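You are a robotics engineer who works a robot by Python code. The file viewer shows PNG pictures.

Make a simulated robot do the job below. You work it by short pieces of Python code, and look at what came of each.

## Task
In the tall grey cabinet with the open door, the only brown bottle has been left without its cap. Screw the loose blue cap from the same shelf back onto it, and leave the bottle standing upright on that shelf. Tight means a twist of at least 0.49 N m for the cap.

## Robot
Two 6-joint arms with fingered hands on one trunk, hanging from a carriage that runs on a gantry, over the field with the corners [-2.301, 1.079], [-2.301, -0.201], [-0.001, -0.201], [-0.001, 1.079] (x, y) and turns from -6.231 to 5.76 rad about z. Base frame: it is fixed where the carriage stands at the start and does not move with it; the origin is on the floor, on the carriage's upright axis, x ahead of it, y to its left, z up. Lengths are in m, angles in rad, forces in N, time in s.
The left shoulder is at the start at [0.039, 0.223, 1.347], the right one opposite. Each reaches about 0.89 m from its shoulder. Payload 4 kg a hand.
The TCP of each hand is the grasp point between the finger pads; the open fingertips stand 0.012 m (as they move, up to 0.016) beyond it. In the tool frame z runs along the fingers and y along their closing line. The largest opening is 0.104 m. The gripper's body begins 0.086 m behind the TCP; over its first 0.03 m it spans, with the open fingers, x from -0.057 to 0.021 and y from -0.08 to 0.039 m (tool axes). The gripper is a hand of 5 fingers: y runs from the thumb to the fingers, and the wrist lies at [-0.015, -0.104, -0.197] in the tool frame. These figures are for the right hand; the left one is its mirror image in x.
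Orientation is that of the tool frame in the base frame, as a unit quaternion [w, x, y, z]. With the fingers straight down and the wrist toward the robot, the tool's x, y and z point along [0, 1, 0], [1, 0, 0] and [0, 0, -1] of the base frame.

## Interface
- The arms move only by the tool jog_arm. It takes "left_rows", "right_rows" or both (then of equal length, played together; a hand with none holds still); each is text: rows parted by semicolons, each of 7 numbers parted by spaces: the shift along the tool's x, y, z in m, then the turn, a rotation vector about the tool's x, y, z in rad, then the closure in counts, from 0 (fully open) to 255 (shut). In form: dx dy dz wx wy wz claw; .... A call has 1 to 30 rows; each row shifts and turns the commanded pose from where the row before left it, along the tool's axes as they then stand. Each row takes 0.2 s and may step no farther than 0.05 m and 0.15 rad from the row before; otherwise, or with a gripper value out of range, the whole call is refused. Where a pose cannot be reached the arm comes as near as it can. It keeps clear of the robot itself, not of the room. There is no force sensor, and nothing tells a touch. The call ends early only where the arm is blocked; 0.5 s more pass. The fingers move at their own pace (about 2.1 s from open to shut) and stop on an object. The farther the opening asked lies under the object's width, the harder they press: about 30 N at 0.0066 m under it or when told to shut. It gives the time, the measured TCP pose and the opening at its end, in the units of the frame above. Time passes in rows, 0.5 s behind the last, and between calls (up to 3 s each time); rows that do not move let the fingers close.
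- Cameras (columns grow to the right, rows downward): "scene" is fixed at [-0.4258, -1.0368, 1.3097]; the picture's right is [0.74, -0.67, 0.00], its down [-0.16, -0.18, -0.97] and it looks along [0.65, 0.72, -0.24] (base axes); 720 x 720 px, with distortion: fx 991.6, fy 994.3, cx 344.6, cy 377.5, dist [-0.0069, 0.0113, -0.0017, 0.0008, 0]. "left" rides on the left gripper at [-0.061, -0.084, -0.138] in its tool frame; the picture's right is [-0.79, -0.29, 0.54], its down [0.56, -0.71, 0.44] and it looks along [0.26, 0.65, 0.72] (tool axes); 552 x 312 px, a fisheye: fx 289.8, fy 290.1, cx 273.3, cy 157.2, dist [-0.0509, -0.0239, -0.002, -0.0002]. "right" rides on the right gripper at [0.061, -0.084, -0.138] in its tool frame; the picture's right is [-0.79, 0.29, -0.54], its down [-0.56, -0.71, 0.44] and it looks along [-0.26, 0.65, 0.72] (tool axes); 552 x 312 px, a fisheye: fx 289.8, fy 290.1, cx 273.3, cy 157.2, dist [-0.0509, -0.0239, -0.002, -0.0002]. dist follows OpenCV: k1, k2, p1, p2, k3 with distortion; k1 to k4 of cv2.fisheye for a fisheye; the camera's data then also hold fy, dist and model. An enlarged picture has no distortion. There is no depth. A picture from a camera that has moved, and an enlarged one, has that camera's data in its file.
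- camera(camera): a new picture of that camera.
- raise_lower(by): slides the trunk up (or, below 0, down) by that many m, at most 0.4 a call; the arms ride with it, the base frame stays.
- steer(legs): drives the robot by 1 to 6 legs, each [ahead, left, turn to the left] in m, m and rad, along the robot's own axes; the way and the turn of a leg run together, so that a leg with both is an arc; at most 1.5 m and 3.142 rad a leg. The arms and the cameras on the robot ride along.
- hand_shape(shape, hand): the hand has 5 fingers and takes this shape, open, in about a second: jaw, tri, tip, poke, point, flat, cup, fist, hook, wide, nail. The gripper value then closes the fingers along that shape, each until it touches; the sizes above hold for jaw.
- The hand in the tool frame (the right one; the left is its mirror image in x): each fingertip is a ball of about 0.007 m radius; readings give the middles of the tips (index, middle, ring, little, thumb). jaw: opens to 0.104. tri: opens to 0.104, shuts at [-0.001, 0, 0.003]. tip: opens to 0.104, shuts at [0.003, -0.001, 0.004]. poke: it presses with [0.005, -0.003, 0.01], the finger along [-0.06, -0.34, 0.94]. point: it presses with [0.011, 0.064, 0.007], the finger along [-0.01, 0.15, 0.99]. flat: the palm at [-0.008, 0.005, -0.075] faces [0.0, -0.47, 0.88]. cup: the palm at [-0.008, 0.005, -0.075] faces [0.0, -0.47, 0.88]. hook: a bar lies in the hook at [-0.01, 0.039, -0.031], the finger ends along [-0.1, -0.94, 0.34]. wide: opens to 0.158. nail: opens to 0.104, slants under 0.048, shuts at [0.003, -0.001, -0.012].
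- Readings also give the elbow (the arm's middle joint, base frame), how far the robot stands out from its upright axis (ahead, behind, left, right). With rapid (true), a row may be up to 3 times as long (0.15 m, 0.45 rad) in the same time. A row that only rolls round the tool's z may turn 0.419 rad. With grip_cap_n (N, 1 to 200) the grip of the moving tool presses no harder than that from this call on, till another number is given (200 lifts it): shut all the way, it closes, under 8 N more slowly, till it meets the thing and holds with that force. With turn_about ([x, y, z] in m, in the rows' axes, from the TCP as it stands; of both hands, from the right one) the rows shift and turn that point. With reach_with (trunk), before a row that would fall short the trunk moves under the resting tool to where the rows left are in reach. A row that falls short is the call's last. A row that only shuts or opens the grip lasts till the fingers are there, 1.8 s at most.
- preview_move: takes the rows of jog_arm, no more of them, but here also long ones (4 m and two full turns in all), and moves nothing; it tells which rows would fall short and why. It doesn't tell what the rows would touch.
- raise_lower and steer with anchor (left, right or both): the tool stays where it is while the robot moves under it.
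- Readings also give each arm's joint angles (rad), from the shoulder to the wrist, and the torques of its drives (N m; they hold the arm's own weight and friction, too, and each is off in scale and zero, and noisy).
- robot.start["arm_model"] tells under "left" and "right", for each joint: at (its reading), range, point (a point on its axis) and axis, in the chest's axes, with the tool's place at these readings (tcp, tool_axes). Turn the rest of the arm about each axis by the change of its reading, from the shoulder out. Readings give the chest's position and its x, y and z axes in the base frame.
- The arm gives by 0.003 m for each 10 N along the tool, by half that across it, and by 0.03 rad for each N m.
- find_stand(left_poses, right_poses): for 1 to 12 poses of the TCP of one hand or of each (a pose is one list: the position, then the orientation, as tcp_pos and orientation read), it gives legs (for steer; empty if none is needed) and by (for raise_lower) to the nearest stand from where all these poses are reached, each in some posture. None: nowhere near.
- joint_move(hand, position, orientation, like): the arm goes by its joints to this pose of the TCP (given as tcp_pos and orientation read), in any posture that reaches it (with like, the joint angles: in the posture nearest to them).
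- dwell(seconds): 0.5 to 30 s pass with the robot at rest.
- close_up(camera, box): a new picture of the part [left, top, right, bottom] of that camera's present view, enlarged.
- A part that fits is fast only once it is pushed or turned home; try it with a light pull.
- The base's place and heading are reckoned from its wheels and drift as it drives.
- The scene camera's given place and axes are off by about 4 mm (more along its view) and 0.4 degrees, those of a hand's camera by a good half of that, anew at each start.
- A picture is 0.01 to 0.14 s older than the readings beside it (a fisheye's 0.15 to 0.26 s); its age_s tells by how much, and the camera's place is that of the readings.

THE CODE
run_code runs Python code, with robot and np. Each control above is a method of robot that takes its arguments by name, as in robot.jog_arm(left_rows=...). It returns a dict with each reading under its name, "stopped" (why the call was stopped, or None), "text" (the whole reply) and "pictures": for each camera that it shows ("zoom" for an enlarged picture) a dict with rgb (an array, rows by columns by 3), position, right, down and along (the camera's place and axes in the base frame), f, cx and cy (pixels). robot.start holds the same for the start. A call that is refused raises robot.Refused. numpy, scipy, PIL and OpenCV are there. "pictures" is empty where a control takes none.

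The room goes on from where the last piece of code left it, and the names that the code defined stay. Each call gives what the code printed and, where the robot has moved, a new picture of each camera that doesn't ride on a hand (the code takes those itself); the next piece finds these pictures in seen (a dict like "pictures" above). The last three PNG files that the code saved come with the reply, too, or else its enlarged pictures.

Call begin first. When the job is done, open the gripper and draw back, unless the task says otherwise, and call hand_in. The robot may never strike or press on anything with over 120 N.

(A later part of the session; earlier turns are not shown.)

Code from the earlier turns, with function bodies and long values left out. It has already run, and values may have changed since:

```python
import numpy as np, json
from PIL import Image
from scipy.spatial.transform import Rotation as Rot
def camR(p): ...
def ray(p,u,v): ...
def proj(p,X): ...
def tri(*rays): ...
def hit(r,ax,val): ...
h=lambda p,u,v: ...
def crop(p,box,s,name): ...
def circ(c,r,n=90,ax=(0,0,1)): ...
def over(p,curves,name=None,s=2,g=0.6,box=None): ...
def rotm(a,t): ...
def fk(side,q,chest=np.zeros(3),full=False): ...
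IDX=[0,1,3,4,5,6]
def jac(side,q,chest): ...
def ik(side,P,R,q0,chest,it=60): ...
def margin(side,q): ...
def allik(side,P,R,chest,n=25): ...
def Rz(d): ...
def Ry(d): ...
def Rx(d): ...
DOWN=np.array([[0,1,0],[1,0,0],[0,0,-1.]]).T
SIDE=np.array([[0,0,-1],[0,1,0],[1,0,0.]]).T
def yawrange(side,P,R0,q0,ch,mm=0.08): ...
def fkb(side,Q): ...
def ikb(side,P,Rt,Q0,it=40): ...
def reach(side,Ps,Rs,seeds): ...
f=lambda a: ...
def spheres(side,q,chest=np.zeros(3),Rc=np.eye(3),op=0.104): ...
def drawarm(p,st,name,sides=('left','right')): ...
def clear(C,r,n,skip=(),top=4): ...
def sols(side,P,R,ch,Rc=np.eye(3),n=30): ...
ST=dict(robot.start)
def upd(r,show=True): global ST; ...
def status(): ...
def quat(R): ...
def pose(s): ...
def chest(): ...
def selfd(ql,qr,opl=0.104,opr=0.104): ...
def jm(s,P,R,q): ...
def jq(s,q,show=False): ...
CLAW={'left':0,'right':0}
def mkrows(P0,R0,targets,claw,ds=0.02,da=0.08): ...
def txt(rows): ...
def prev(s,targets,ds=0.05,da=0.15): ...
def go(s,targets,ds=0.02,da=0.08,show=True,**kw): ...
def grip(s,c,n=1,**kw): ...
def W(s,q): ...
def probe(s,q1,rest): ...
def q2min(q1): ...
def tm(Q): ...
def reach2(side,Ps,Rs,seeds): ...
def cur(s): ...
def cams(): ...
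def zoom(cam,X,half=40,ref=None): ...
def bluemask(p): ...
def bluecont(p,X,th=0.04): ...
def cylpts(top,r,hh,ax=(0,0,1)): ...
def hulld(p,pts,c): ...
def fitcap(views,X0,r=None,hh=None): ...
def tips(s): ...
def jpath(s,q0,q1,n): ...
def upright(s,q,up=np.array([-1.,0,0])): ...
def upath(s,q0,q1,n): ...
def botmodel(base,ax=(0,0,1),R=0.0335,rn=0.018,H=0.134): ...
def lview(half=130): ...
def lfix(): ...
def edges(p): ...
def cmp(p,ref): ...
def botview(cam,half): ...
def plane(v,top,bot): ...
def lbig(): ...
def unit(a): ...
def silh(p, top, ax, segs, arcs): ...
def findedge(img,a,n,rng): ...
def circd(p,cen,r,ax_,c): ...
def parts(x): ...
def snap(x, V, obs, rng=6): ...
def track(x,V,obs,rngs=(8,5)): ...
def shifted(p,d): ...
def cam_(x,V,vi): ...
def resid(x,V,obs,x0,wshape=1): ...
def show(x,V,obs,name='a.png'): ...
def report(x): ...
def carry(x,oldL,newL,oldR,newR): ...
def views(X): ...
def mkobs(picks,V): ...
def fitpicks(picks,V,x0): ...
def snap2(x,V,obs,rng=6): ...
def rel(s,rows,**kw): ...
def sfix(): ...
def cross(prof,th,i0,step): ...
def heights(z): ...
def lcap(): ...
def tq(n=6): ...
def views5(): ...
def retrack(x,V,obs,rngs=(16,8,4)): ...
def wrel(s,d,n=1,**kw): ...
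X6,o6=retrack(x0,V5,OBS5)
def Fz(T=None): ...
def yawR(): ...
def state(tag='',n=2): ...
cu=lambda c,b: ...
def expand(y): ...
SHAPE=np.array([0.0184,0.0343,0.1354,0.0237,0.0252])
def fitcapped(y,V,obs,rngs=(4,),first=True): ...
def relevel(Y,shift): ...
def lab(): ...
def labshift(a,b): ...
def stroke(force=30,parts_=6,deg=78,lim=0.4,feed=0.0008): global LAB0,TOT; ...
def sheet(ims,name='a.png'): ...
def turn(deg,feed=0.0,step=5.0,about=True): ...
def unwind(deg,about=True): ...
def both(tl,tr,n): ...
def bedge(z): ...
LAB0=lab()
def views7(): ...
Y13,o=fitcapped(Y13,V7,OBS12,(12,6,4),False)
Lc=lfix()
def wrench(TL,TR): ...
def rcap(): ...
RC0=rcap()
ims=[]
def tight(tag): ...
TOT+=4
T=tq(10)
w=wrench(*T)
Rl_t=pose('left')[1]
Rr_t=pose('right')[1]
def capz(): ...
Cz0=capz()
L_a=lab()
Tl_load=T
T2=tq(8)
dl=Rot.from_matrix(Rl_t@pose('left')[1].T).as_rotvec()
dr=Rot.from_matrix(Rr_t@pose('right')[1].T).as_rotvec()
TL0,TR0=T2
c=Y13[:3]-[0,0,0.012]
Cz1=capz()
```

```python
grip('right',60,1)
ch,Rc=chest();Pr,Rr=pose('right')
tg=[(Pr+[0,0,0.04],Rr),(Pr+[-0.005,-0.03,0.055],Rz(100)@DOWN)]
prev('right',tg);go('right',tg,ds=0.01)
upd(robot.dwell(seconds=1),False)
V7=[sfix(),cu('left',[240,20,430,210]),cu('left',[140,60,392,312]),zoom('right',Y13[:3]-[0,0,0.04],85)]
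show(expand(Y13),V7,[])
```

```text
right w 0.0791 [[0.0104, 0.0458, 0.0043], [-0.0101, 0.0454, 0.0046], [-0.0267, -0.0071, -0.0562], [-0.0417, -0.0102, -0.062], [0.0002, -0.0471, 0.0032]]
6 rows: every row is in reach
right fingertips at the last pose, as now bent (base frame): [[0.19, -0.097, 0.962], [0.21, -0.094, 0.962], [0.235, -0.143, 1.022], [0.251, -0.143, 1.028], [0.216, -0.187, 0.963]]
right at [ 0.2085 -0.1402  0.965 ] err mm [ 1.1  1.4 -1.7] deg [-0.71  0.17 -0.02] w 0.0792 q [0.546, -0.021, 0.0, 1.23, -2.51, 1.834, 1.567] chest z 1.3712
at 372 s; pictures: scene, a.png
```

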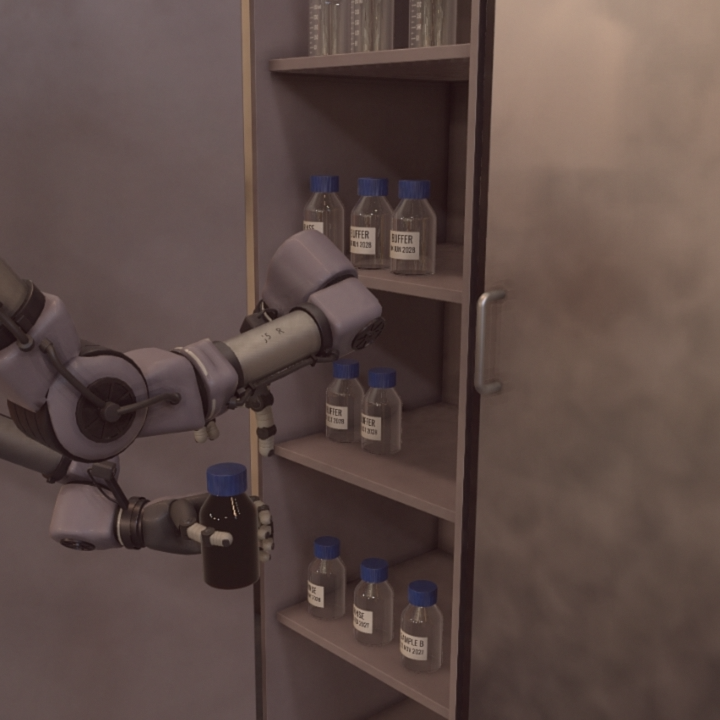

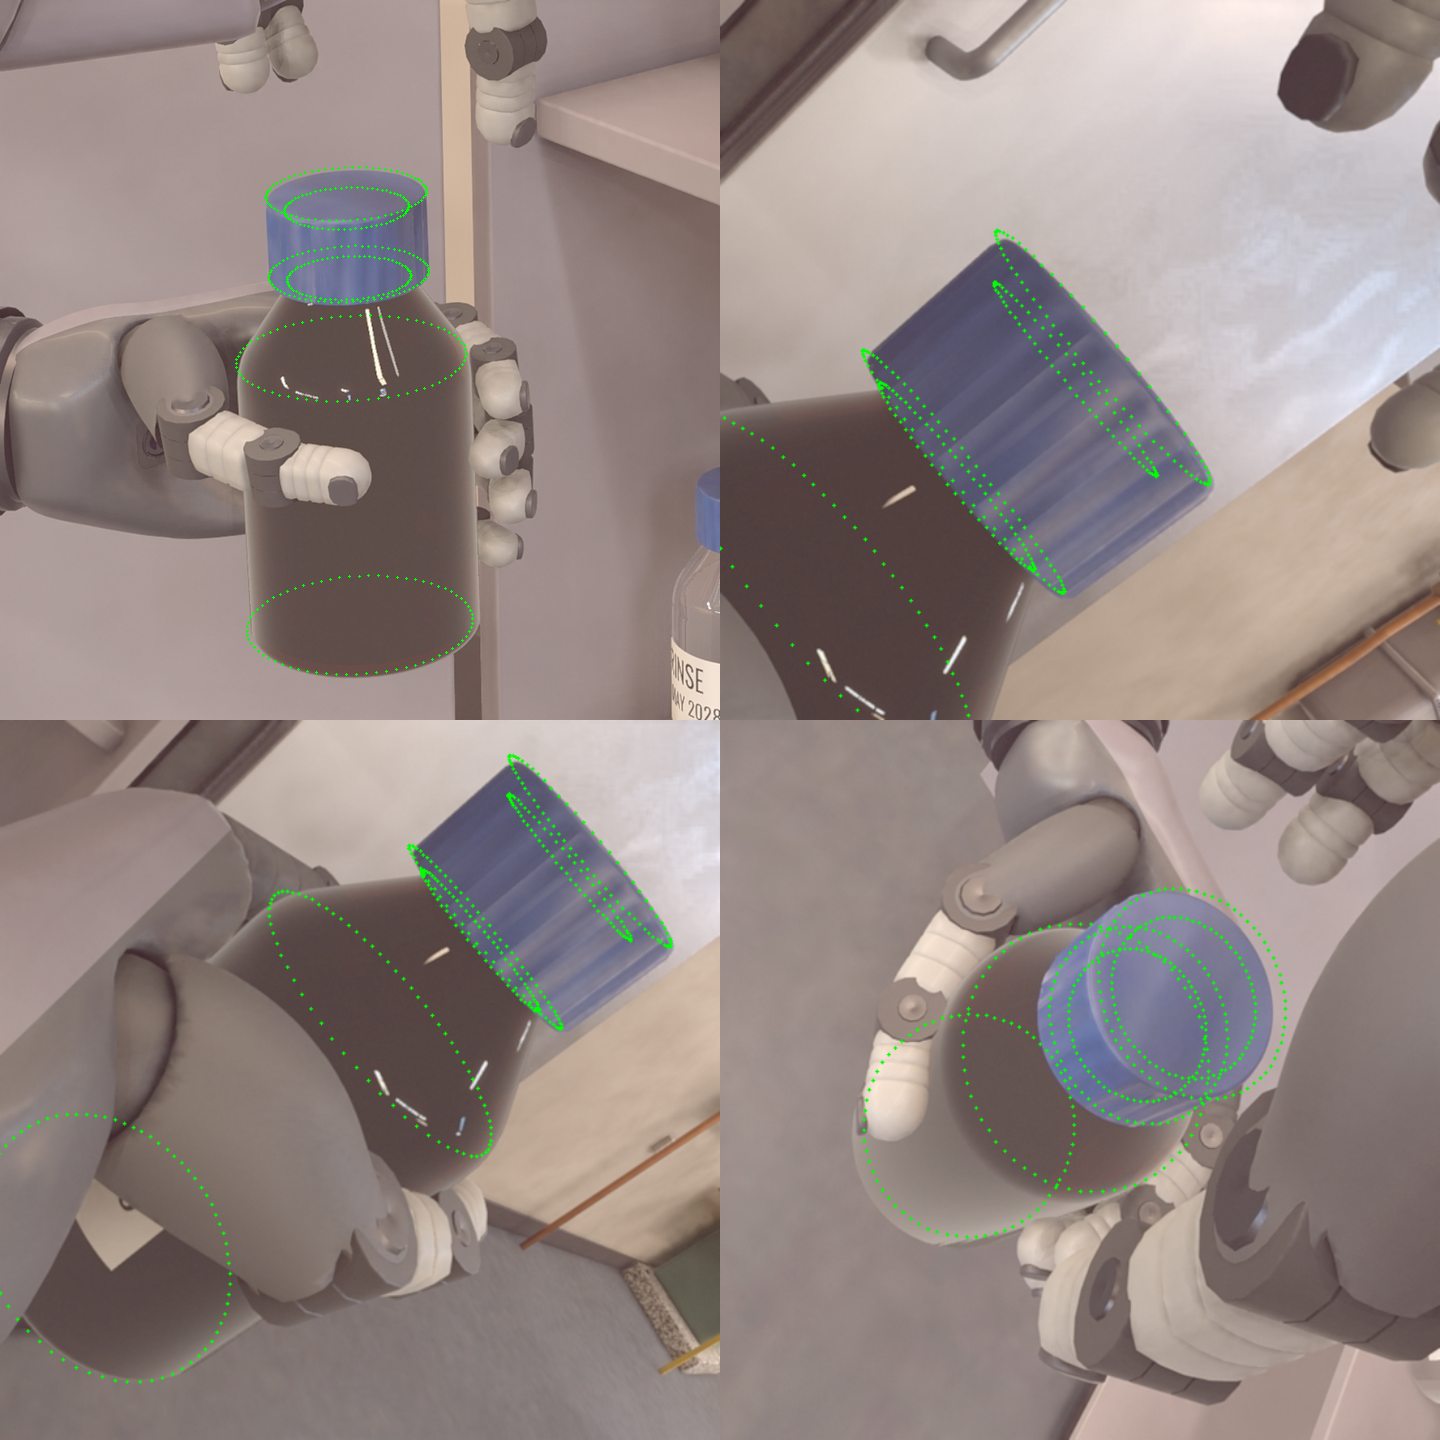

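```python
picks14=[(0,'cap',[(267,220),(268,262),(427,215),(428,262),(347,170),(307,174),(387,173),(350,303),(310,300),(400,295)]),
(0,'body',[(238,395),(248,570),(252,630),(479,590),(480,620),(365,677),(305,672),(430,664)]),
(1,'cap',[(165,334),(210,294),(260,250),(330,272),(390,335),(460,432),(460,513),(420,545),(375,579)]),
(1,'capbot',[(160,377),(210,437),(260,497),(320,566)]),
(2,'cap',[(430,110),(462,80),(495,52),(650,249),(610,280)]),
(2,'body',[(30,612),(70,648),(120,662),(175,654),(225,628)]),
(3,'cap',[(365,205),(330,245),(318,295),(328,350),(365,395),(420,407),(475,392),(525,355),(550,300),(535,235),(490,188),(440,172)]),
(3,'captop',[(372,215),(366,260),(380,315),(420,365)]),
(3,'body',[(133,420),(145,470),(180,510),(220,524)])]
OBS14=mkobs(picks14,V7);Y14,o=fitcapped(Y13,V7,OBS14);show(expand(Y14),V7,o)
Pl,Rl=pose('left');AXT=Rl.T@unit(Y14[3:5]);BASE_T=Rl.T@(Y14[:3]-unit(Y14[3:5])*(Y14[5]+SHAPE[2])-Pl);print('axis in tool',AXT,'base in tool',BASE_T)
Lc=lfix();LAB0=lab()
ch,Rc=chest()
tg=[(ch+np.array([0.46,-0.2,-0.40]),Rz(85)@DOWN),(ch+np.array([0.42,-0.22,-0.44]),Rz(75)@DOWN)]
prev('right',tg);go('right',tg,ds=0.02)
# hand orientation that stands the bottle upright
def upR(yaw):
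    R=Rz(yaw)@SIDE;a=R@AXT;return Rot.from_rotvec(np.cross(a,[0,0,1.])).as_matrix()@R
for cz in [1.15,1.2]:
  for yw in [-6,-12]:
    for by in [0.02,0.012]:
        R=upR(yw);P=np.array([0.72,by,0.775])-R@BASE_T;c_=np.array([-0.02,-0.19,cz])
        for back in(0,0.14):
            q,e=ik('left',P-back*Rz(yw)[:,0]-c_,R,[0.4,-0.1,0,1.3,1.9,0.5,-0.5],np.zeros(3))
            print(cz,yw,by,back,P,q.round(2),'e%.4f tm%.2f'%(e,tm(q)[0]),clear(*spheres('left',q,c_,op=0.097),skip=('bottle','neck'),top=3))
```

```text
cap top [ 0.2132 -0.1112  0.9202] tilt [-0.8   0.83] top over mouth 4.2 mm cam [-0.2 -0.5 -0.1 -0.4 -0.6  0.4 -0.1 -0.2  0.3 -0.8  0.9  0.8  0.5  0.6  0.   0.2 -0.5 -0.7]
axis in tool [-0.9972  0.0541 -0.0524] base in tool [ 0.0685 -0.0031 -0.0282]
5 rows: every row is in reach
right fingertips at the last pose, as now bent (base frame): [[0.117, -0.252, 0.927], [0.136, -0.257, 0.927], [0.138, -0.312, 0.987], [0.152, -0.32, 0.993], [0.102, -0.344, 0.927]]
right at [ 0.115  -0.2981  0.9317] err mm [0.3 0.4 0.5] deg [ 0.21 -0.14 -0.17] w 0.0792 q [0.105, 0.457, 0.0, 1.641, -2.063, 1.525, 1.911] chest z 1.3712
1.15 -6 0.02 0 [0.7515 0.0161 0.842 ] [ 0.57 -0.17  0.    1.13  1.63  0.63 -0.32] e0.0000 tm0.11 [(0.009, 'shelf', 'palm'), (0.016, 'b2', 'fing'), (0.042, 'rwall', 'wrist')]
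1.15 -6 0.02 0.14 [0.7515 0.0161 0.842 ] [ 0.1  -0.18  0.    1.79  1.91  0.59 -0.68] e0.0000 tm0.01 [(0.011, 'shelf', 'fing'), (0.07, 'b2', 'fing'), (0.116, 'rwall', 'thumb')]
1.15 -6 0.012 0 [0.7515 0.0081 0.842 ] [ 0.57 -0.19  0.    1.12  1.61  0.64 -0.31] e0.0000 tm0.09 [(0.009, 'shelf', 'palm'), (0.024, 'b2', 'fing'), (0.035, 'rwall', 'wrist')]
1.15 -6 0.012 0.14 [0.7515 0.0081 0.842 ] [ 0.1  -0.2   0.    1.78  1.88  0.58 -0.68] e0.0000 tm-0.02 [(0.011, 'shelf', 'fing'), (0.075, 'b2', 'fing'), (0.108, 'rwall', 'thumb')]
1.15 -12 0.02 0 [0.7509 0.0128 0.842 ] [ 0.53 -0.13  0.    1.2   1.78  0.51 -0.43] e0.0000 tm0.14 [(0.009, 'shelf', 'palm'), (0.015, 'b2', 'fing'), (0.063, 'rwall', 'wrist')]
1.15 -12 0.02 0.14 [0.7509 0.0128 0.842 ] [ 0.09 -0.05  0.    1.81  2.15  0.53 -0.77] e0.0000 tm0.14 [(0.011, 'shelf', 'fing'), (0.059, 'b2', 'fing'), (0.112, 'b1', 'fing')]
1.15 -12 0.012 0 [0.7509 0.0048 0.842 ] [ 0.53 -0.14  0.    1.2   1.75  0.52 -0.42] e0.0000 tm0.12 [(0.009, 'shelf', 'palm'), (0.023, 'b2', 'fing'), (0.055, 'rwall', 'wrist')]
1.15 -12 0.012 0.14 [0.7509 0.0048 0.842 ] [ 0.09 -0.08  0.    1.81  2.12  0.53 -0.77] e0.0000 tm0.11 [(0.011, 'shelf', 'fing'), (0.063, 'b2', 'fing'), (0.119, 'b1', 'fing')]
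1.2 -6 0.02 0 [0.7515 0.0161 0.842 ] [ 0.63 -0.18  0.    0.86  1.35  0.66  0.02] e0.0000 tm0.12 [(0.009, 'shelf', 'palm'), (0.016, 'b2', 'fing'), (0.036, 'rwall', 'wrist')]
1.2 -6 0.02 0.14 [0.7515 0.0161 0.842 ] [ 0.1  -0.19  0.    1.64  1.68  0.56 -0.42] e0.0000 tm-0.00 [(0.011, 'shelf', 'fing'), (0.07, 'b2', 'fing'), (0.116, 'rwall', 'thumb')]
1.2 -6 0.012 0 [0.7515 0.0081 0.842 ] [ 0.64 -0.2   0.    0.85  1.33  0.68  0.04] e0.0000 tm0.11 [(0.009, 'shelf', 'palm'), (0.024, 'b2', 'fing'), (0.028, 'rwall', 'wrist')]
1.2 -6 0.012 0.14 [0.7515 0.0081 0.842 ] [ 0.1  -0.21  0.    1.64  1.65  0.55 -0.41] e0.0000 tm-0.03 [(0.011, 'shelf', 'fing'), (0.075, 'b2', 'fing'), (0.108, 'rwall', 'thumb')]
1.2 -12 0.02 0 [0.7509 0.0128 0.842 ] [ 0.57 -0.15  0.    0.97  1.43  0.52 -0.05] e0.0001 tm0.13 [(0.009, 'shelf', 'palm'), (0.015, 'b2', 'fing'), (0.061, 'rwall', 'wrist')]
1.2 -12 0.02 0.14 [0.7509 0.0128 0.842 ] [ 0.08 -0.08  0.    1.67  1.9   0.47 -0.52] e0.0000 tm0.11 [(0.011, 'shelf', 'fing'), (0.059, 'b2', 'fing'), (0.112, 'b1', 'fing')]
1.2 -12 0.012 0 [0.7509 0.0048 0.842 ] [ 0.58 -0.17  0.    0.96  1.41  0.53 -0.04] e0.0001 tm0.12 [(0.009, 'shelf', 'palm'), (0.023, 'b2', 'fing'), (0.053, 'rwall', 'wrist')]
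1.2 -12 0.012 0.14 [0.7509 0.0048 0.842 ] [ 0.08 -0.1   0.    1.67  1.87  0.47 -0.51] e0.0000 tm0.08 [(0.011, 'shelf', 'fing'), (0.063, 'b2', 'fing'), (0.119, 'b1', 'fing')]
at 375 s; pictures: scene, a.png
```

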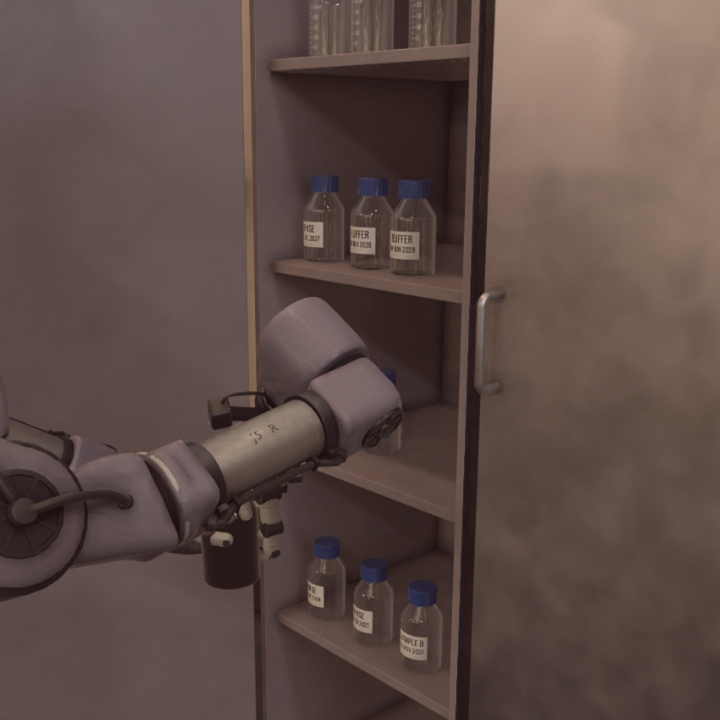

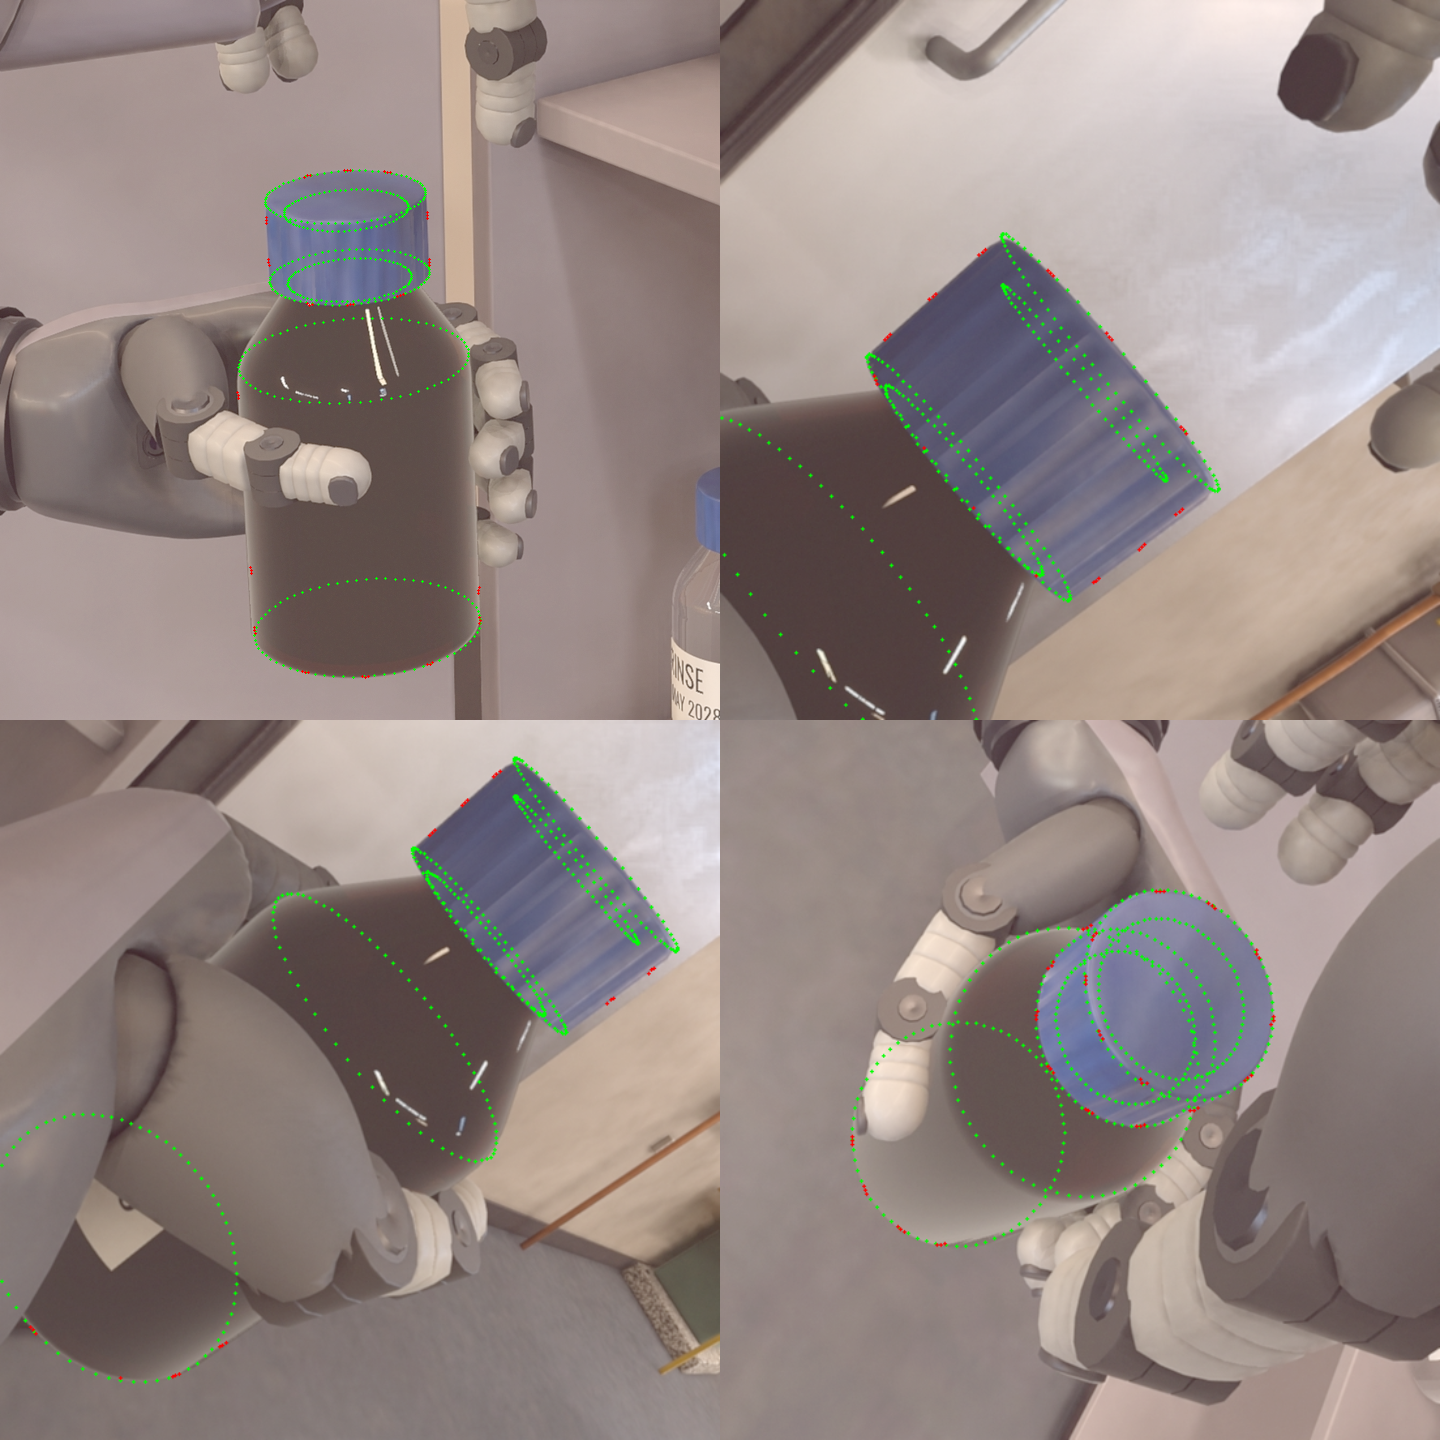

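```python
RP=upR(-10);DIRP=Rz(-10)[:,0];BP=np.array([0.718,0.015,0.775]);PP=BP-RP@BASE_T;print(PP)
c_=np.array([-0.02,-0.19,1.15])
qpre,e=ik('left',PP-0.14*DIRP+[0,0,0.02]-c_,RP,[0.1,-0.1,0,1.8,2.1,0.5,-0.7],np.zeros(3));print(qpre,e)
def upath(s,q0,q1,n): return [upright(s,np.array(q0)+(np.array(q1)-np.array(q0))*t,AXT) for t in np.linspace(0,1,n+1)[1:]]
ql=np.array(ST['left_joint angles']);qmid=upright('left',[-0.08,-0.05,0,1.7,1.85,-0.1,-0.45],AXT)
path=upath('left',ql,qmid,17)+upath('left',qmid,qpre,13);ch,Rc=chest()
for q in path[::3]+[path[-1]]: print(q.round(2),W('left',q)[0],'tm%.2f'%tm(q)[0],clear(*spheres('left',q,ch,Rc),top=1,skip=('bottle','neck')),selfd(q,ST['right_joint angles'],0.07,0.08)[0])
tg=[W('left',q) for q in path];prev('left',tg,10,10)
go('left',tg,0.04,0.12)
upd(robot.dwell(seconds=0.5),False);print(labshift(LAB0,lab()))
```

```text
[0.7492 0.0089 0.842 ]
[ 0.0899 -0.1019  0.      1.8583  2.1357  0.5773 -0.8321] 2.6705472564609242e-05
[ 0.36 -0.11  0.    0.7   1.9  -0.9  -0.74] [ 0.2173 -0.136   0.8448] tm0.09 [(0.272, 'handle', 'fing')] 0.131
[ 0.28 -0.12  0.    0.88  1.9  -0.76 -0.68] [ 0.2403 -0.1196  0.8592] tm0.07 [(0.256, 'handle', 'fing')] 0.138
[ 0.19 -0.11  0.    1.07  1.9  -0.61 -0.61] [ 0.2575 -0.0916  0.8761] tm0.07 [(0.255, 'handle', 'fing')] 0.156
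[ 0.1  -0.11  0.    1.25  1.9  -0.45 -0.56] [ 0.2661 -0.0542  0.8941] tm0.08 [(0.274, 'handle', 'fing')] 0.184
[ 0.01 -0.09  0.    1.43  1.89 -0.3  -0.5 ] [ 0.2641 -0.0106  0.9122] tm0.10 [(0.275, 'door', 'wrist')] 0.214
[-0.09 -0.07  0.    1.6   1.87 -0.14 -0.45] [0.2508 0.0361 0.9301] tm0.11 [(0.247, 'door', 'fing')] 0.247
[-0.1  -0.07  0.    1.67  1.91  0.02 -0.49] [0.2588 0.0674 0.9494] tm0.11 [(0.218, 'door', 'fing')] 0.275
[-0.06 -0.09  0.    1.71  1.98  0.18 -0.58] [0.2806 0.0909 0.9766] tm0.10 [(0.194, 'door', 'fing')] 0.273
[-0.01 -0.1   0.    1.76  2.04  0.34 -0.67] [0.3003 0.1137 1.0117] tm0.09 [(0.171, 'door', 'fing')] 0.266
[ 0.05 -0.1   0.    1.82  2.1   0.48 -0.77] [0.3164 0.1355 1.0531] tm0.08 [(0.15, 'door', 'fing')] 0.269
[ 0.09 -0.1   0.    1.86  2.14  0.58 -0.83] [0.3245 0.1491 1.0832] tm0.08 [(0.137, 'door', 'fing')] 0.276
30 rows: left hand would fall short: row 20, 21, 22, 23, 24, 25, 26, 27, 28, 29, 30 (row 20: the arm would meet the robot's body; short by 0.013 m and 0.052 rad; another posture of the arm reaches the last pose; with reach_with the robot looks for a place from which the rows are in reach)
left fingertips at the last pose, as now bent (base frame): [[0.333, 0.18, 1.096], [0.33, 0.176, 1.077], [0.329, 0.186, 1.058], [0.316, 0.195, 1.036], [0.322, 0.124, 1.085]]
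left at [0.2573 0.0671 0.9498] err mm [ -67.2  -82.  -133.4] deg [  0.11   0.1  -25.93] w 0.0472 q [-0.106, -0.197, 0.0, 1.67, 1.079, 0.0, 0.222] chest z 1.3715
[-2.9 -2.3]
at 380 s; pictures: scene, 725_zoom.png
```

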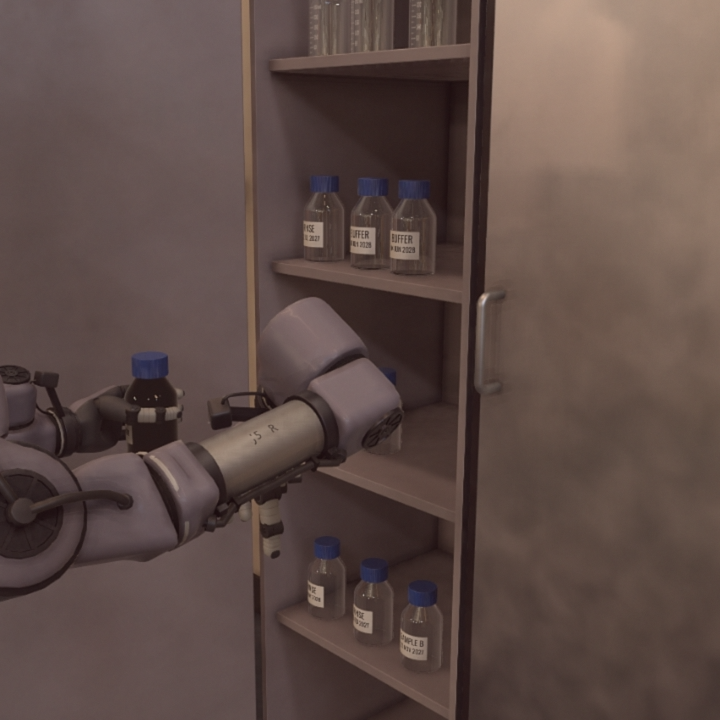

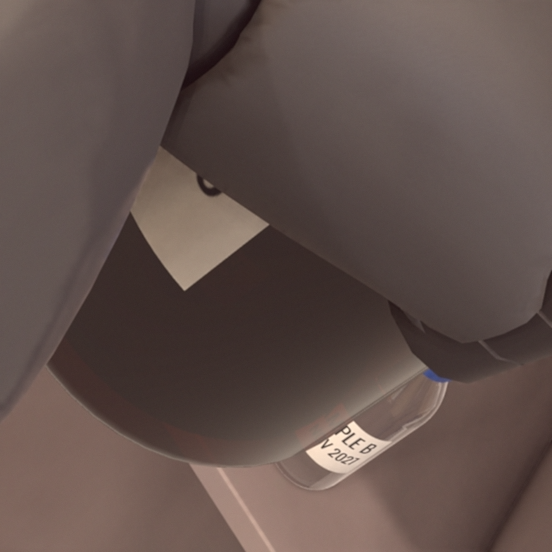

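```python
def prevok(s,targets,ds=10,da=10,quiet=False):
    P0,R0=pose(s);rows=mkrows(P0,R0,targets,CLAW[s],ds,da)
    t=robot.preview_move(**{s+'_rows':txt(rows)})['text'].split('\n')[0]
    if not quiet: print(len(rows),t[:230])
    return t.startswith('every row')
ql=np.array(ST['left_joint angles']);print(ql,ST['stopped'],W('left',ql)[0],pose('left')[0])
ways={'direct':upath('left',ql,qpre,20),
 'out':upath('left',ql,upright('left',[-0.05,0.05,0,1.7,1.5,0.3,-0.1],AXT),10)+upath('left',upright('left',[-0.05,0.05,0,1.7,1.5,0.3,-0.1],AXT),qpre,12)}
for k_,p in ways.items():
    print(k_);[print('  ',q.round(2),W('left',q)[0]) for q in p[::4]];prevok('left',[W('left',q) for q in p])
```

```text
[-0.106 -0.197  0.     1.67   1.079  0.     0.222] None [0.257  0.0672 0.9508] [0.2574 0.0671 0.9498]
direct
   [-0.11 -0.19  0.    1.67  1.13  0.03  0.17] [0.2559 0.0702 0.9475]
   [-0.11 -0.18  0.    1.67  1.35  0.14 -0.04] [0.2581 0.0864 0.9454]
   [-0.08 -0.17  0.    1.69  1.57  0.27 -0.25] [0.2702 0.1074 0.9618]
   [-0.03 -0.15  0.    1.74  1.78  0.4  -0.47] [0.2895 0.1284 0.9961]
   [ 0.04 -0.13  0.    1.81  1.99  0.51 -0.68] [0.3105 0.1437 1.0432]
20 left hand would fall short: row 1, 2, 3, 4, 5, 6, 7, 8, 9, 10, 11, 12, 13, 14, 15, 16, 17, 18, 19, 20 (row 1: the arm would meet the robot's body; short by 0.004 m and 0.017 rad; another posture of the arm reaches the last pose; w
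out
   [-0.11 -0.18  0.    1.66  1.13  0.03  0.19] [0.2558 0.0773 0.9463]
   [-0.11 -0.1   0.    1.65  1.32  0.15  0.08] [0.2543 0.1201 0.9363]
   [-0.1  -0.02  0.    1.65  1.51  0.27 -0.03] [0.2575 0.1659 0.9374]
   [-0.06 -0.03  0.    1.69  1.71  0.37 -0.25] [0.2734 0.1719 0.962 ]
   [-0.   -0.07  0.    1.76  1.9   0.47 -0.51] [0.2971 0.1644 1.0083]
   [ 0.07 -0.1   0.    1.84  2.09  0.56 -0.77] [0.3197 0.1529 1.0675]
22 every row is in reach
at 380 s; pictures: scene
```

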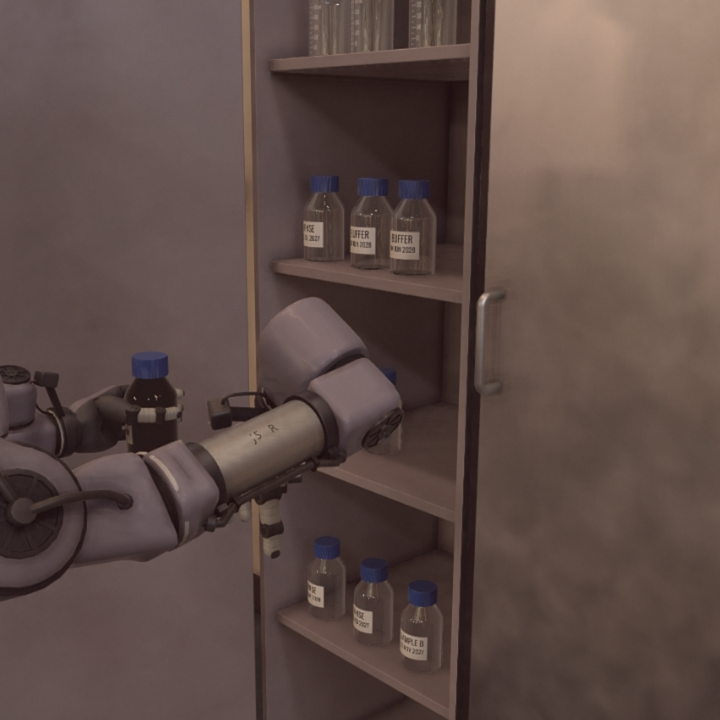

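```python
p=ways['out'];ch,Rc=chest();print(min(clear(*spheres('left',q,ch,Rc),top=1,skip=('bottle','neck')) for q in p))
tg=[W('left',q) for q in p]
if prevok('left',tg,0.04,0.12): go('left',tg,0.04,0.12)
print(np.array(ST['left_joint angles'])-qpre)
if np.abs(np.array(ST['left_joint angles'])-qpre).max()<0.1:
    upd(robot.steer(legs=[[0,-0.19-ST['chest position'][1],0]]),False)
    upd(robot.raise_lower(by=1.15-ST['chest position'][2]),False)
    upd(robot.steer(legs=[[0.15,0,0]]))
    print(clear(*cur('left'),skip=('bottle','neck')),clear(*cur('right')),labshift(LAB0,lab()))
C1=cams()
```

```text
[(0.124, 'door', 'fing')]
22 every row is in reach
left at [0.3237 0.1475 1.0842] err mm [-0.7 -1.5  0.8] deg [0.48 0.13 0.1 ] w 0.0472 q [0.087, -0.106, 0.0, 1.862, 2.133, 0.578, -0.84] chest z 1.3723
[-0.0029 -0.0041  0.      0.0037 -0.0027  0.0007 -0.0079]
left [0.4733, 0.0374, 0.8615] [0.686, 0.082, 0.722, -0.036] w 0.047 q [0.087, -0.103, 0.0, 1.857, 2.129, 0.574, -0.833] tq [11.19, -1.76, 0.1, 10.95, -0.12, -0.81, 0.0]
right [0.2631, -0.4086, 0.7082] [0.001, 0.131, 0.991, 0.002] w 0.0792 q [0.103, 0.456, 0.0, 1.635, -2.065, 1.522, 1.904] tq [11.68, 6.31, -0.06, 5.12, 1.16, -0.36, 0.0]
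t 392.4 chest [-0.1568, -0.1903, 1.1517] base [-0.1567, -0.1892, 0.006]
[(0.124, 'shelf', 'fing'), (0.184, 'rwall', 'thumb'), (0.207, 'b2', 'fing'), (0.21, 'door', 'fing')] [(0.228, 'rcab', 'fing'), (0.29, 'handle', 'palm'), (0.293, 'rwall', 'fing'), (0.336, 'shelf', 'fing')] [-3.7 -2.9]
at 392 s; pictures: scene, cams.png
```

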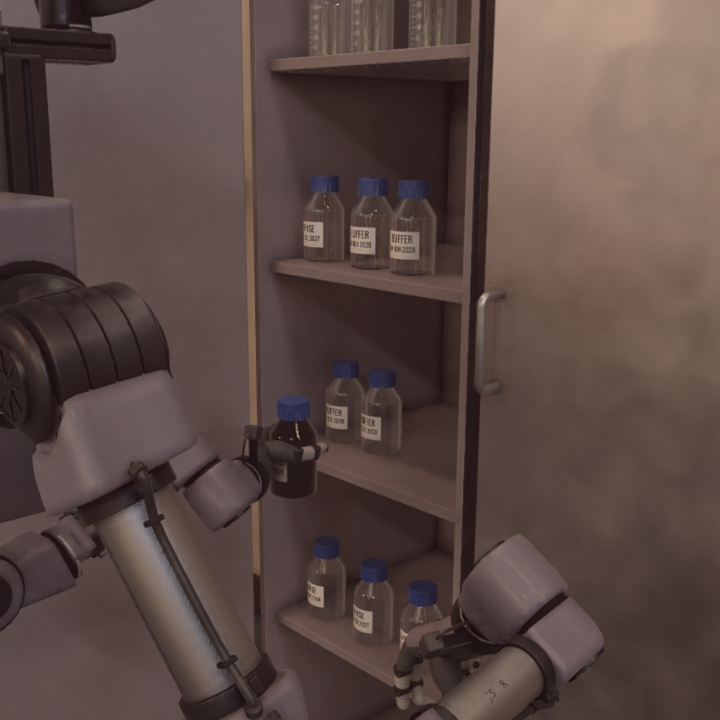

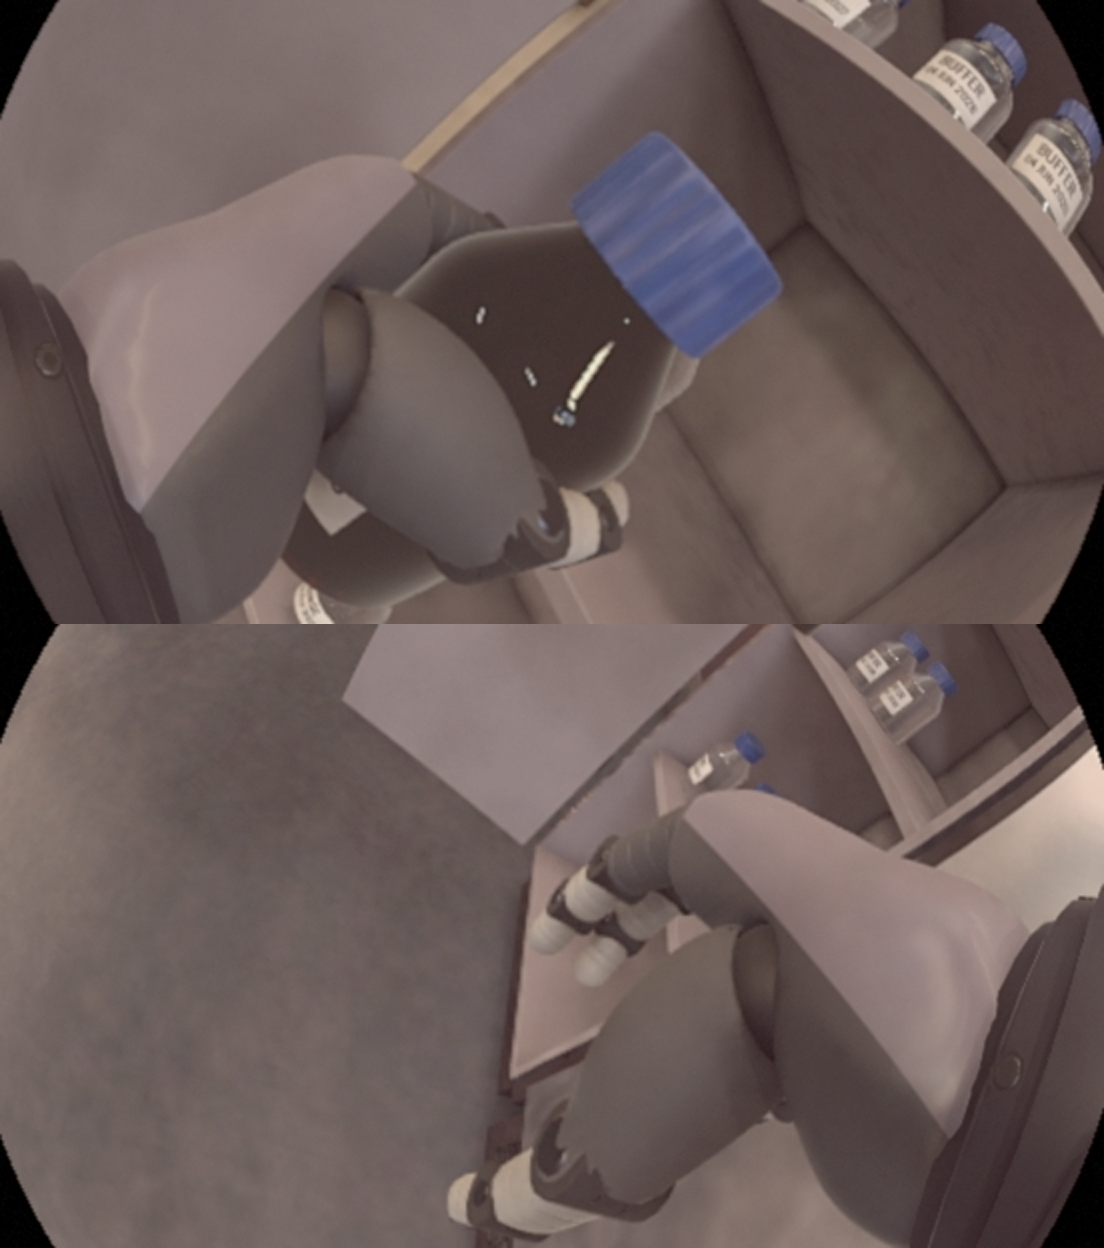

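```python
def botnow():
    P,R=pose('left');a=R@AXT;b=P+R@BASE_T;return b,a
def drawbot(z,off=None):
    b,a=botnow();zz=shifted(z,Y14[6:12]) if off else z
    return over(zz,[cylpts(b+a*0.1396,0.0237,0.0252,a),cylpts(b+a*0.088,0.0343,0.087,a),circ([0.7188,0.145,0.9156],0.0237),circ([0.7125,0.2286,0.9156],0.0237)],s=1)
za=zoom('scene',botnow()[0]+[0.04,0,0.07],90);ia=drawbot(za,1)
upd(robot.steer(legs=[[0.135,0,0]]));print(botnow())
print(clear(*cur('left'),skip=('bottle','neck')),clear(*cur('right')))
zb=zoom('scene',botnow()[0]+[0.04,0,0.07],90)
zr=zoom('right',[0.7188,0.145,0.88],40)
Image.fromarray(np.hstack([ia,drawbot(zb,1)])).save('a.png');Image.fromarray(drawbot(zr)).save('b.png')
```

```text
left [0.6072, 0.039, 0.8629] [0.686, 0.082, 0.722, -0.036] w 0.047 q [0.087, -0.103, 0.0, 1.857, 2.129, 0.574, -0.833] tq [11.2, -1.86, 0.09, 11.01, -0.1, -0.81, 0.01]
right [0.3962, -0.4089, 0.7081] [0.001, 0.131, 0.991, 0.002] w 0.0792 q [0.103, 0.456, 0.0, 1.635, -2.065, 1.522, 1.904] tq [12.08, 5.75, -0.07, 4.92, 1.21, -0.39, 0.0]
t 394.3 chest [-0.0222, -0.1884, 1.1519] base [-0.0205, -0.1938, 0.01]
(array([0.5758, 0.0453, 0.796 ]), array([ 0.0026, -0.007 ,  1.    ]))
[(0.03, 'shelf', 'fing'), (0.085, 'b2', 'fing'), (0.142, 'b1', 'fing'), (0.151, 'rwall', 'flange')] [(0.093, 'rcab', 'fing'), (0.194, 'rwall', 'fing'), (0.218, 'handle', 'palm'), (0.243, 'shelf', 'fing')]
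at 394 s; pictures: scene, a.png, b.png
```

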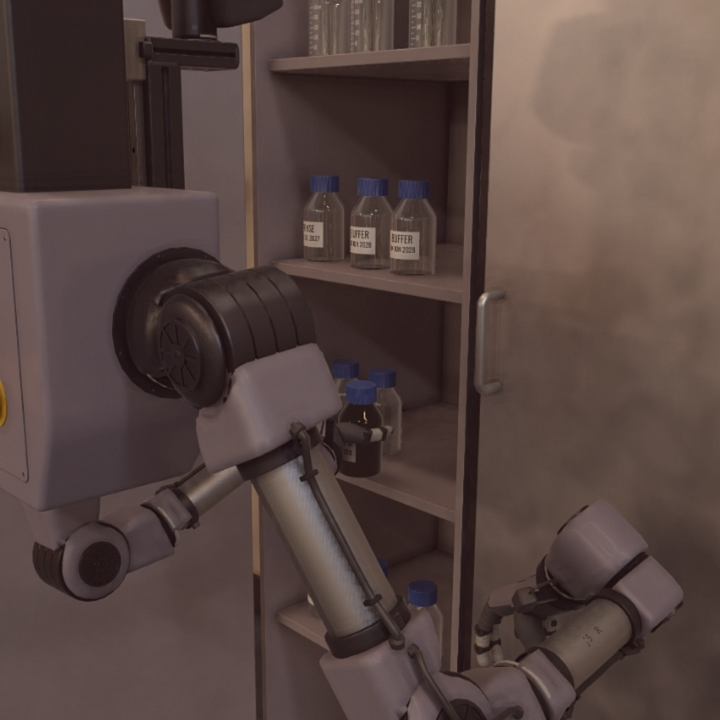

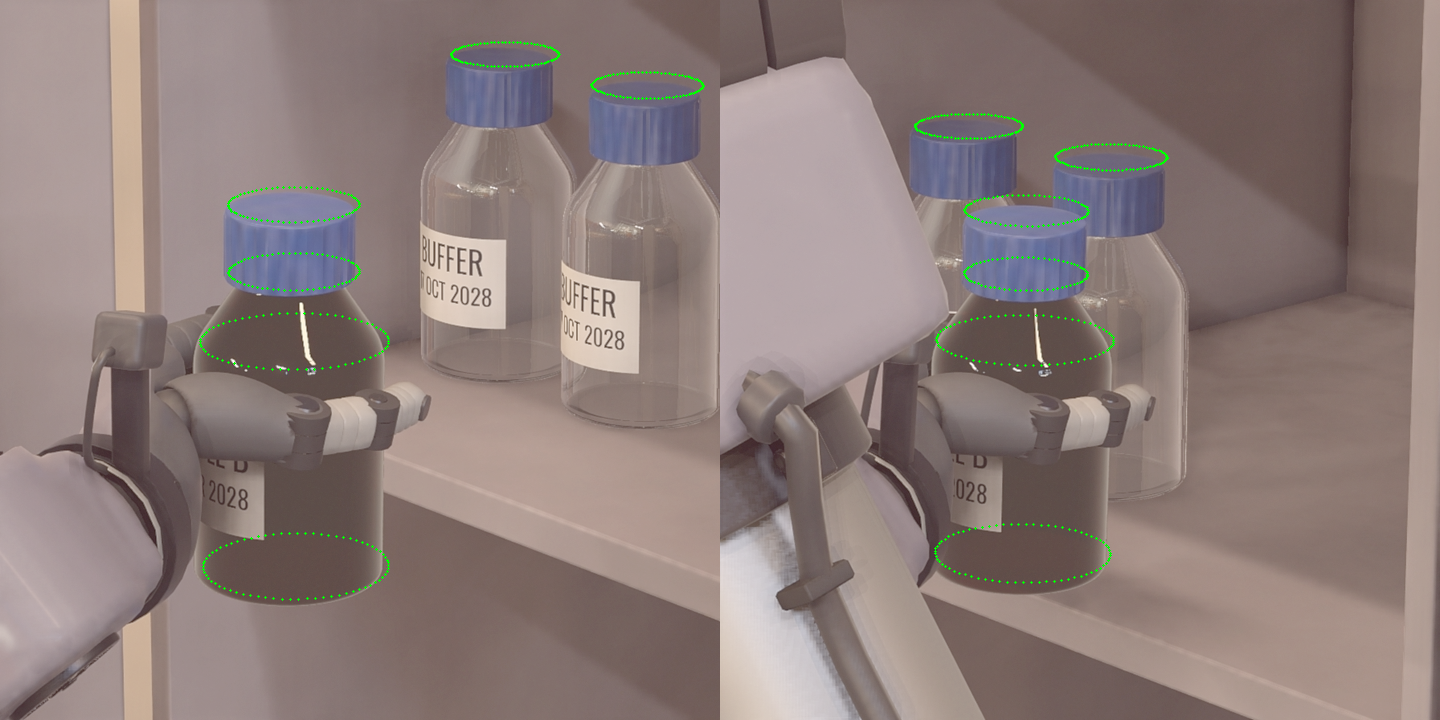

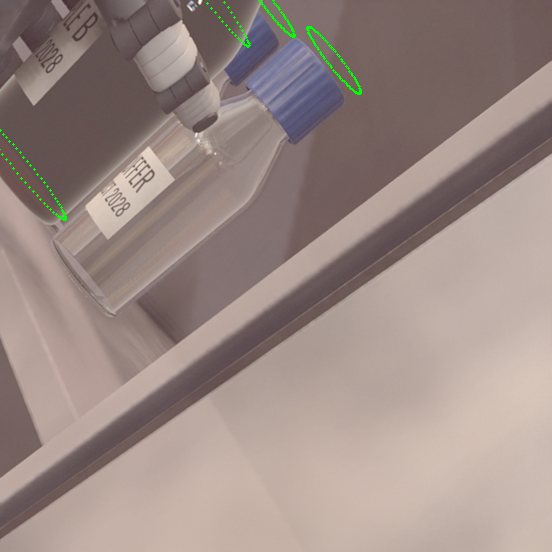

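```python
tg=[(PP+[0,0,0.018],RP),(PP+[0,0,0.010],RP)]
if prevok('left',tg,0.012,0.05): go('left',tg,0.012,0.05)
print(clear(*cur('left'),skip=('bottle','neck')))
SB2=[380,365,490,475]
def capy():
    z=cu('scene',SB2);b=bluemask(z)[:,350:380].mean(1);i=int(np.argmax(b[:330]));return z,cross(b,0.02,i,-1)
wrel('left',[0,0,-0.0015]);TL0=tq(3)[0];X6[:3]=botnow()[0];z0,y0=capy();tot=0
for i in range(10):
    wrel('left',[0,0,-0.0015]);tot+=1.5;T=tq(1)[0];z,y=capy();F=Fz(T)
    print(tot,'cap down mm %.1f'%((y-y0)*0.245),'F',F.round(2),'tcp z',pose('left')[0][2],'label',labshift(LAB0,lab()))
    if F[2]>2.0: break
Image.fromarray(np.hstack([over(z0,[],s=1),over(z,[],s=1)])).save('a.png')
```

```text
14 every row is in reach
left at [0.7509 0.0088 0.8517] err mm [ 1.7 -0.1 -0.3] deg [-0.09  0.2  -0.06] w 0.047 q [0.541, -0.157, 0.0, 1.203, 1.754, 0.55, -0.44] chest z 1.1516
[(0.019, 'shelf', 'palm'), (0.033, 'b2', 'fing'), (0.053, 'rwall', 'wrist'), (0.085, 'rcab', 'wrist')]
1.5 cap down mm 1.7 F [ 0.81  0.26 -0.28  0.01] tcp z 0.8486 label [-4.1 -2.5]
3.0 cap down mm 3.2 F [ 0.15 -0.04  0.06  0.01] tcp z 0.8466 label [-4.1 -2.6]
4.5 cap down mm 4.7 F [ 0.58  0.06 -0.09 -0.  ] tcp z 0.8452 label [-4.  -2.8]
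6.0 cap down mm 5.9 F [ 0.86  0.12 -0.18 -0.02] tcp z 0.8439 label [-4.2 -2.6]
7.5 cap down mm 7.4 F [ 0.17 -0.04  0.18 -0.04] tcp z 0.8416 label [-4.1 -1.9]
9.0 cap down mm 7.6 F [ 0.49 -0.53  3.37  0.22] tcp z 0.8408 label [-1.  -1.8]
at 406 s; pictures: scene, a.png
```

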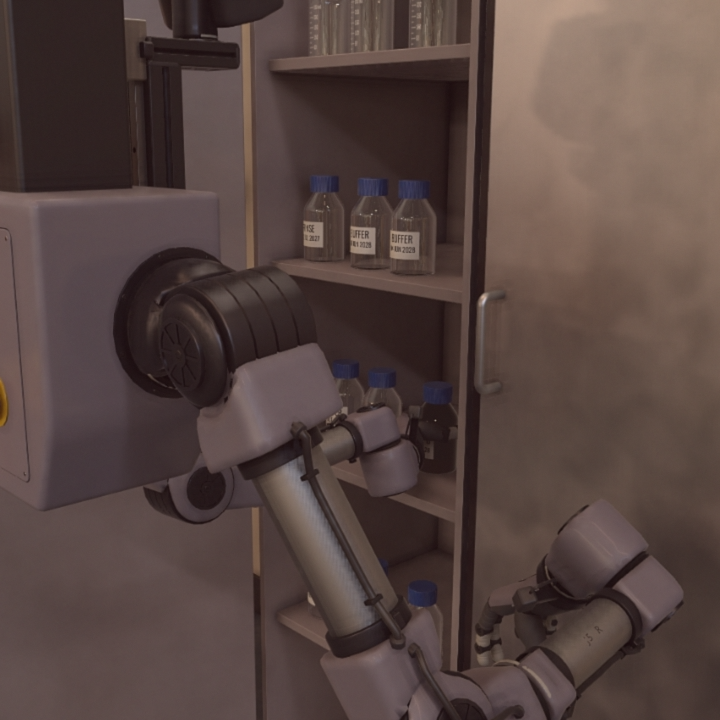

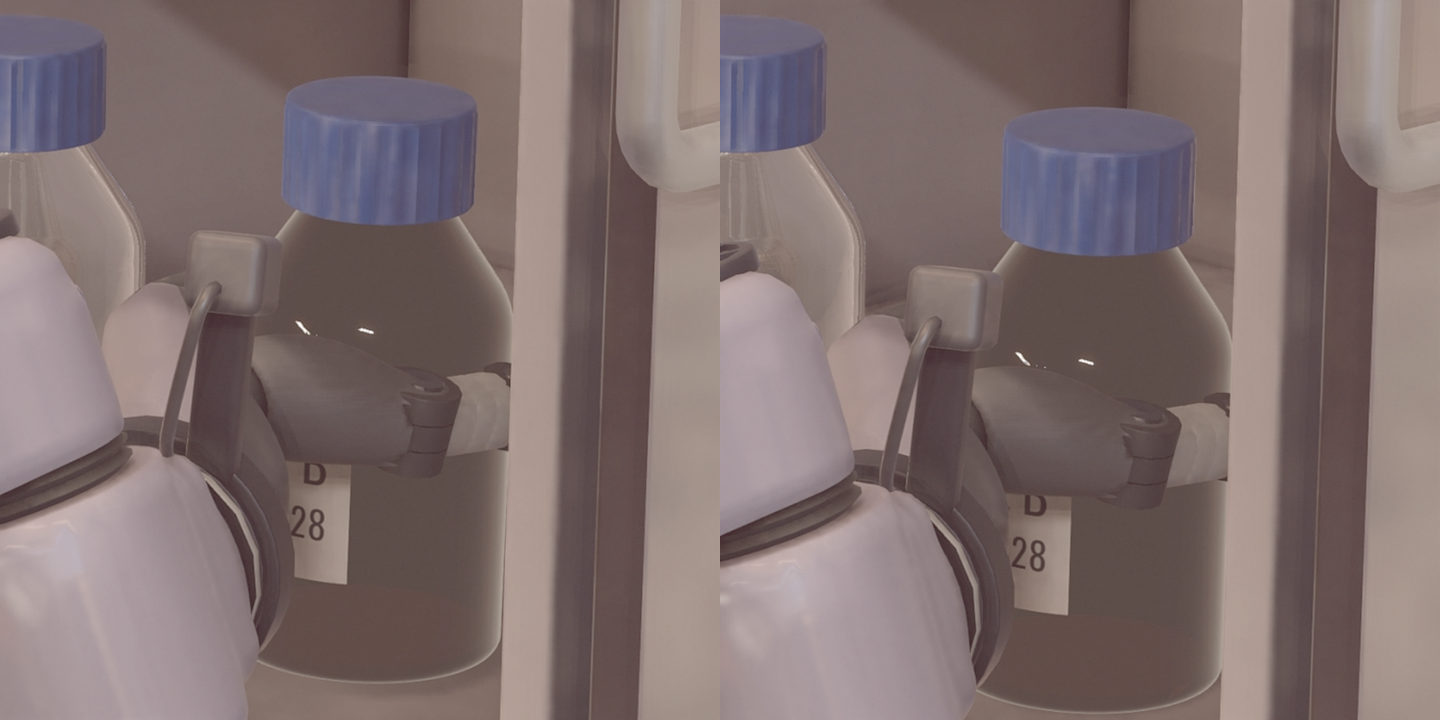

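```python
grip('left',85,2);grip('left',50,1);grip('left',18,1)
upd(robot.dwell(seconds=1),False)
z,y=capy();print((y-y0)*0.245,clear(*cur('left'),skip=('bottle','neck')))
Image.fromarray(over(z,[],s=1)).save('a.png');C1=cams()
```

```text
left w 0.0692 [[-0.0089, 0.0415, 0.0032], [0.0104, 0.0421, 0.0039], [0.0296, 0.0424, 0.0], [0.0539, 0.0456, -0.0137], [-0.0004, -0.043, 0.0027]]
left w 0.0821 [[-0.0092, 0.0481, 0.0044], [0.0105, 0.0487, 0.0047], [0.0297, 0.0495, 0.0001], [0.0531, 0.0481, -0.0149], [-0.0001, -0.0503, 0.0029]]
left w 0.0966 [[-0.0101, 0.054, 0.0036], [0.0098, 0.0555, 0.0043], [0.0308, 0.0556, -0.001], [0.0543, 0.0521, -0.0165], [0.0008, -0.0562, 0.0033]]
8.612796 [(0.008, 'shelf', 'palm'), (0.021, 'b2', 'fing'), (0.052, 'rwall', 'wrist'), (0.084, 'rcab', 'wrist')]
at 411 s; pictures: scene, a.png, cams.png
```

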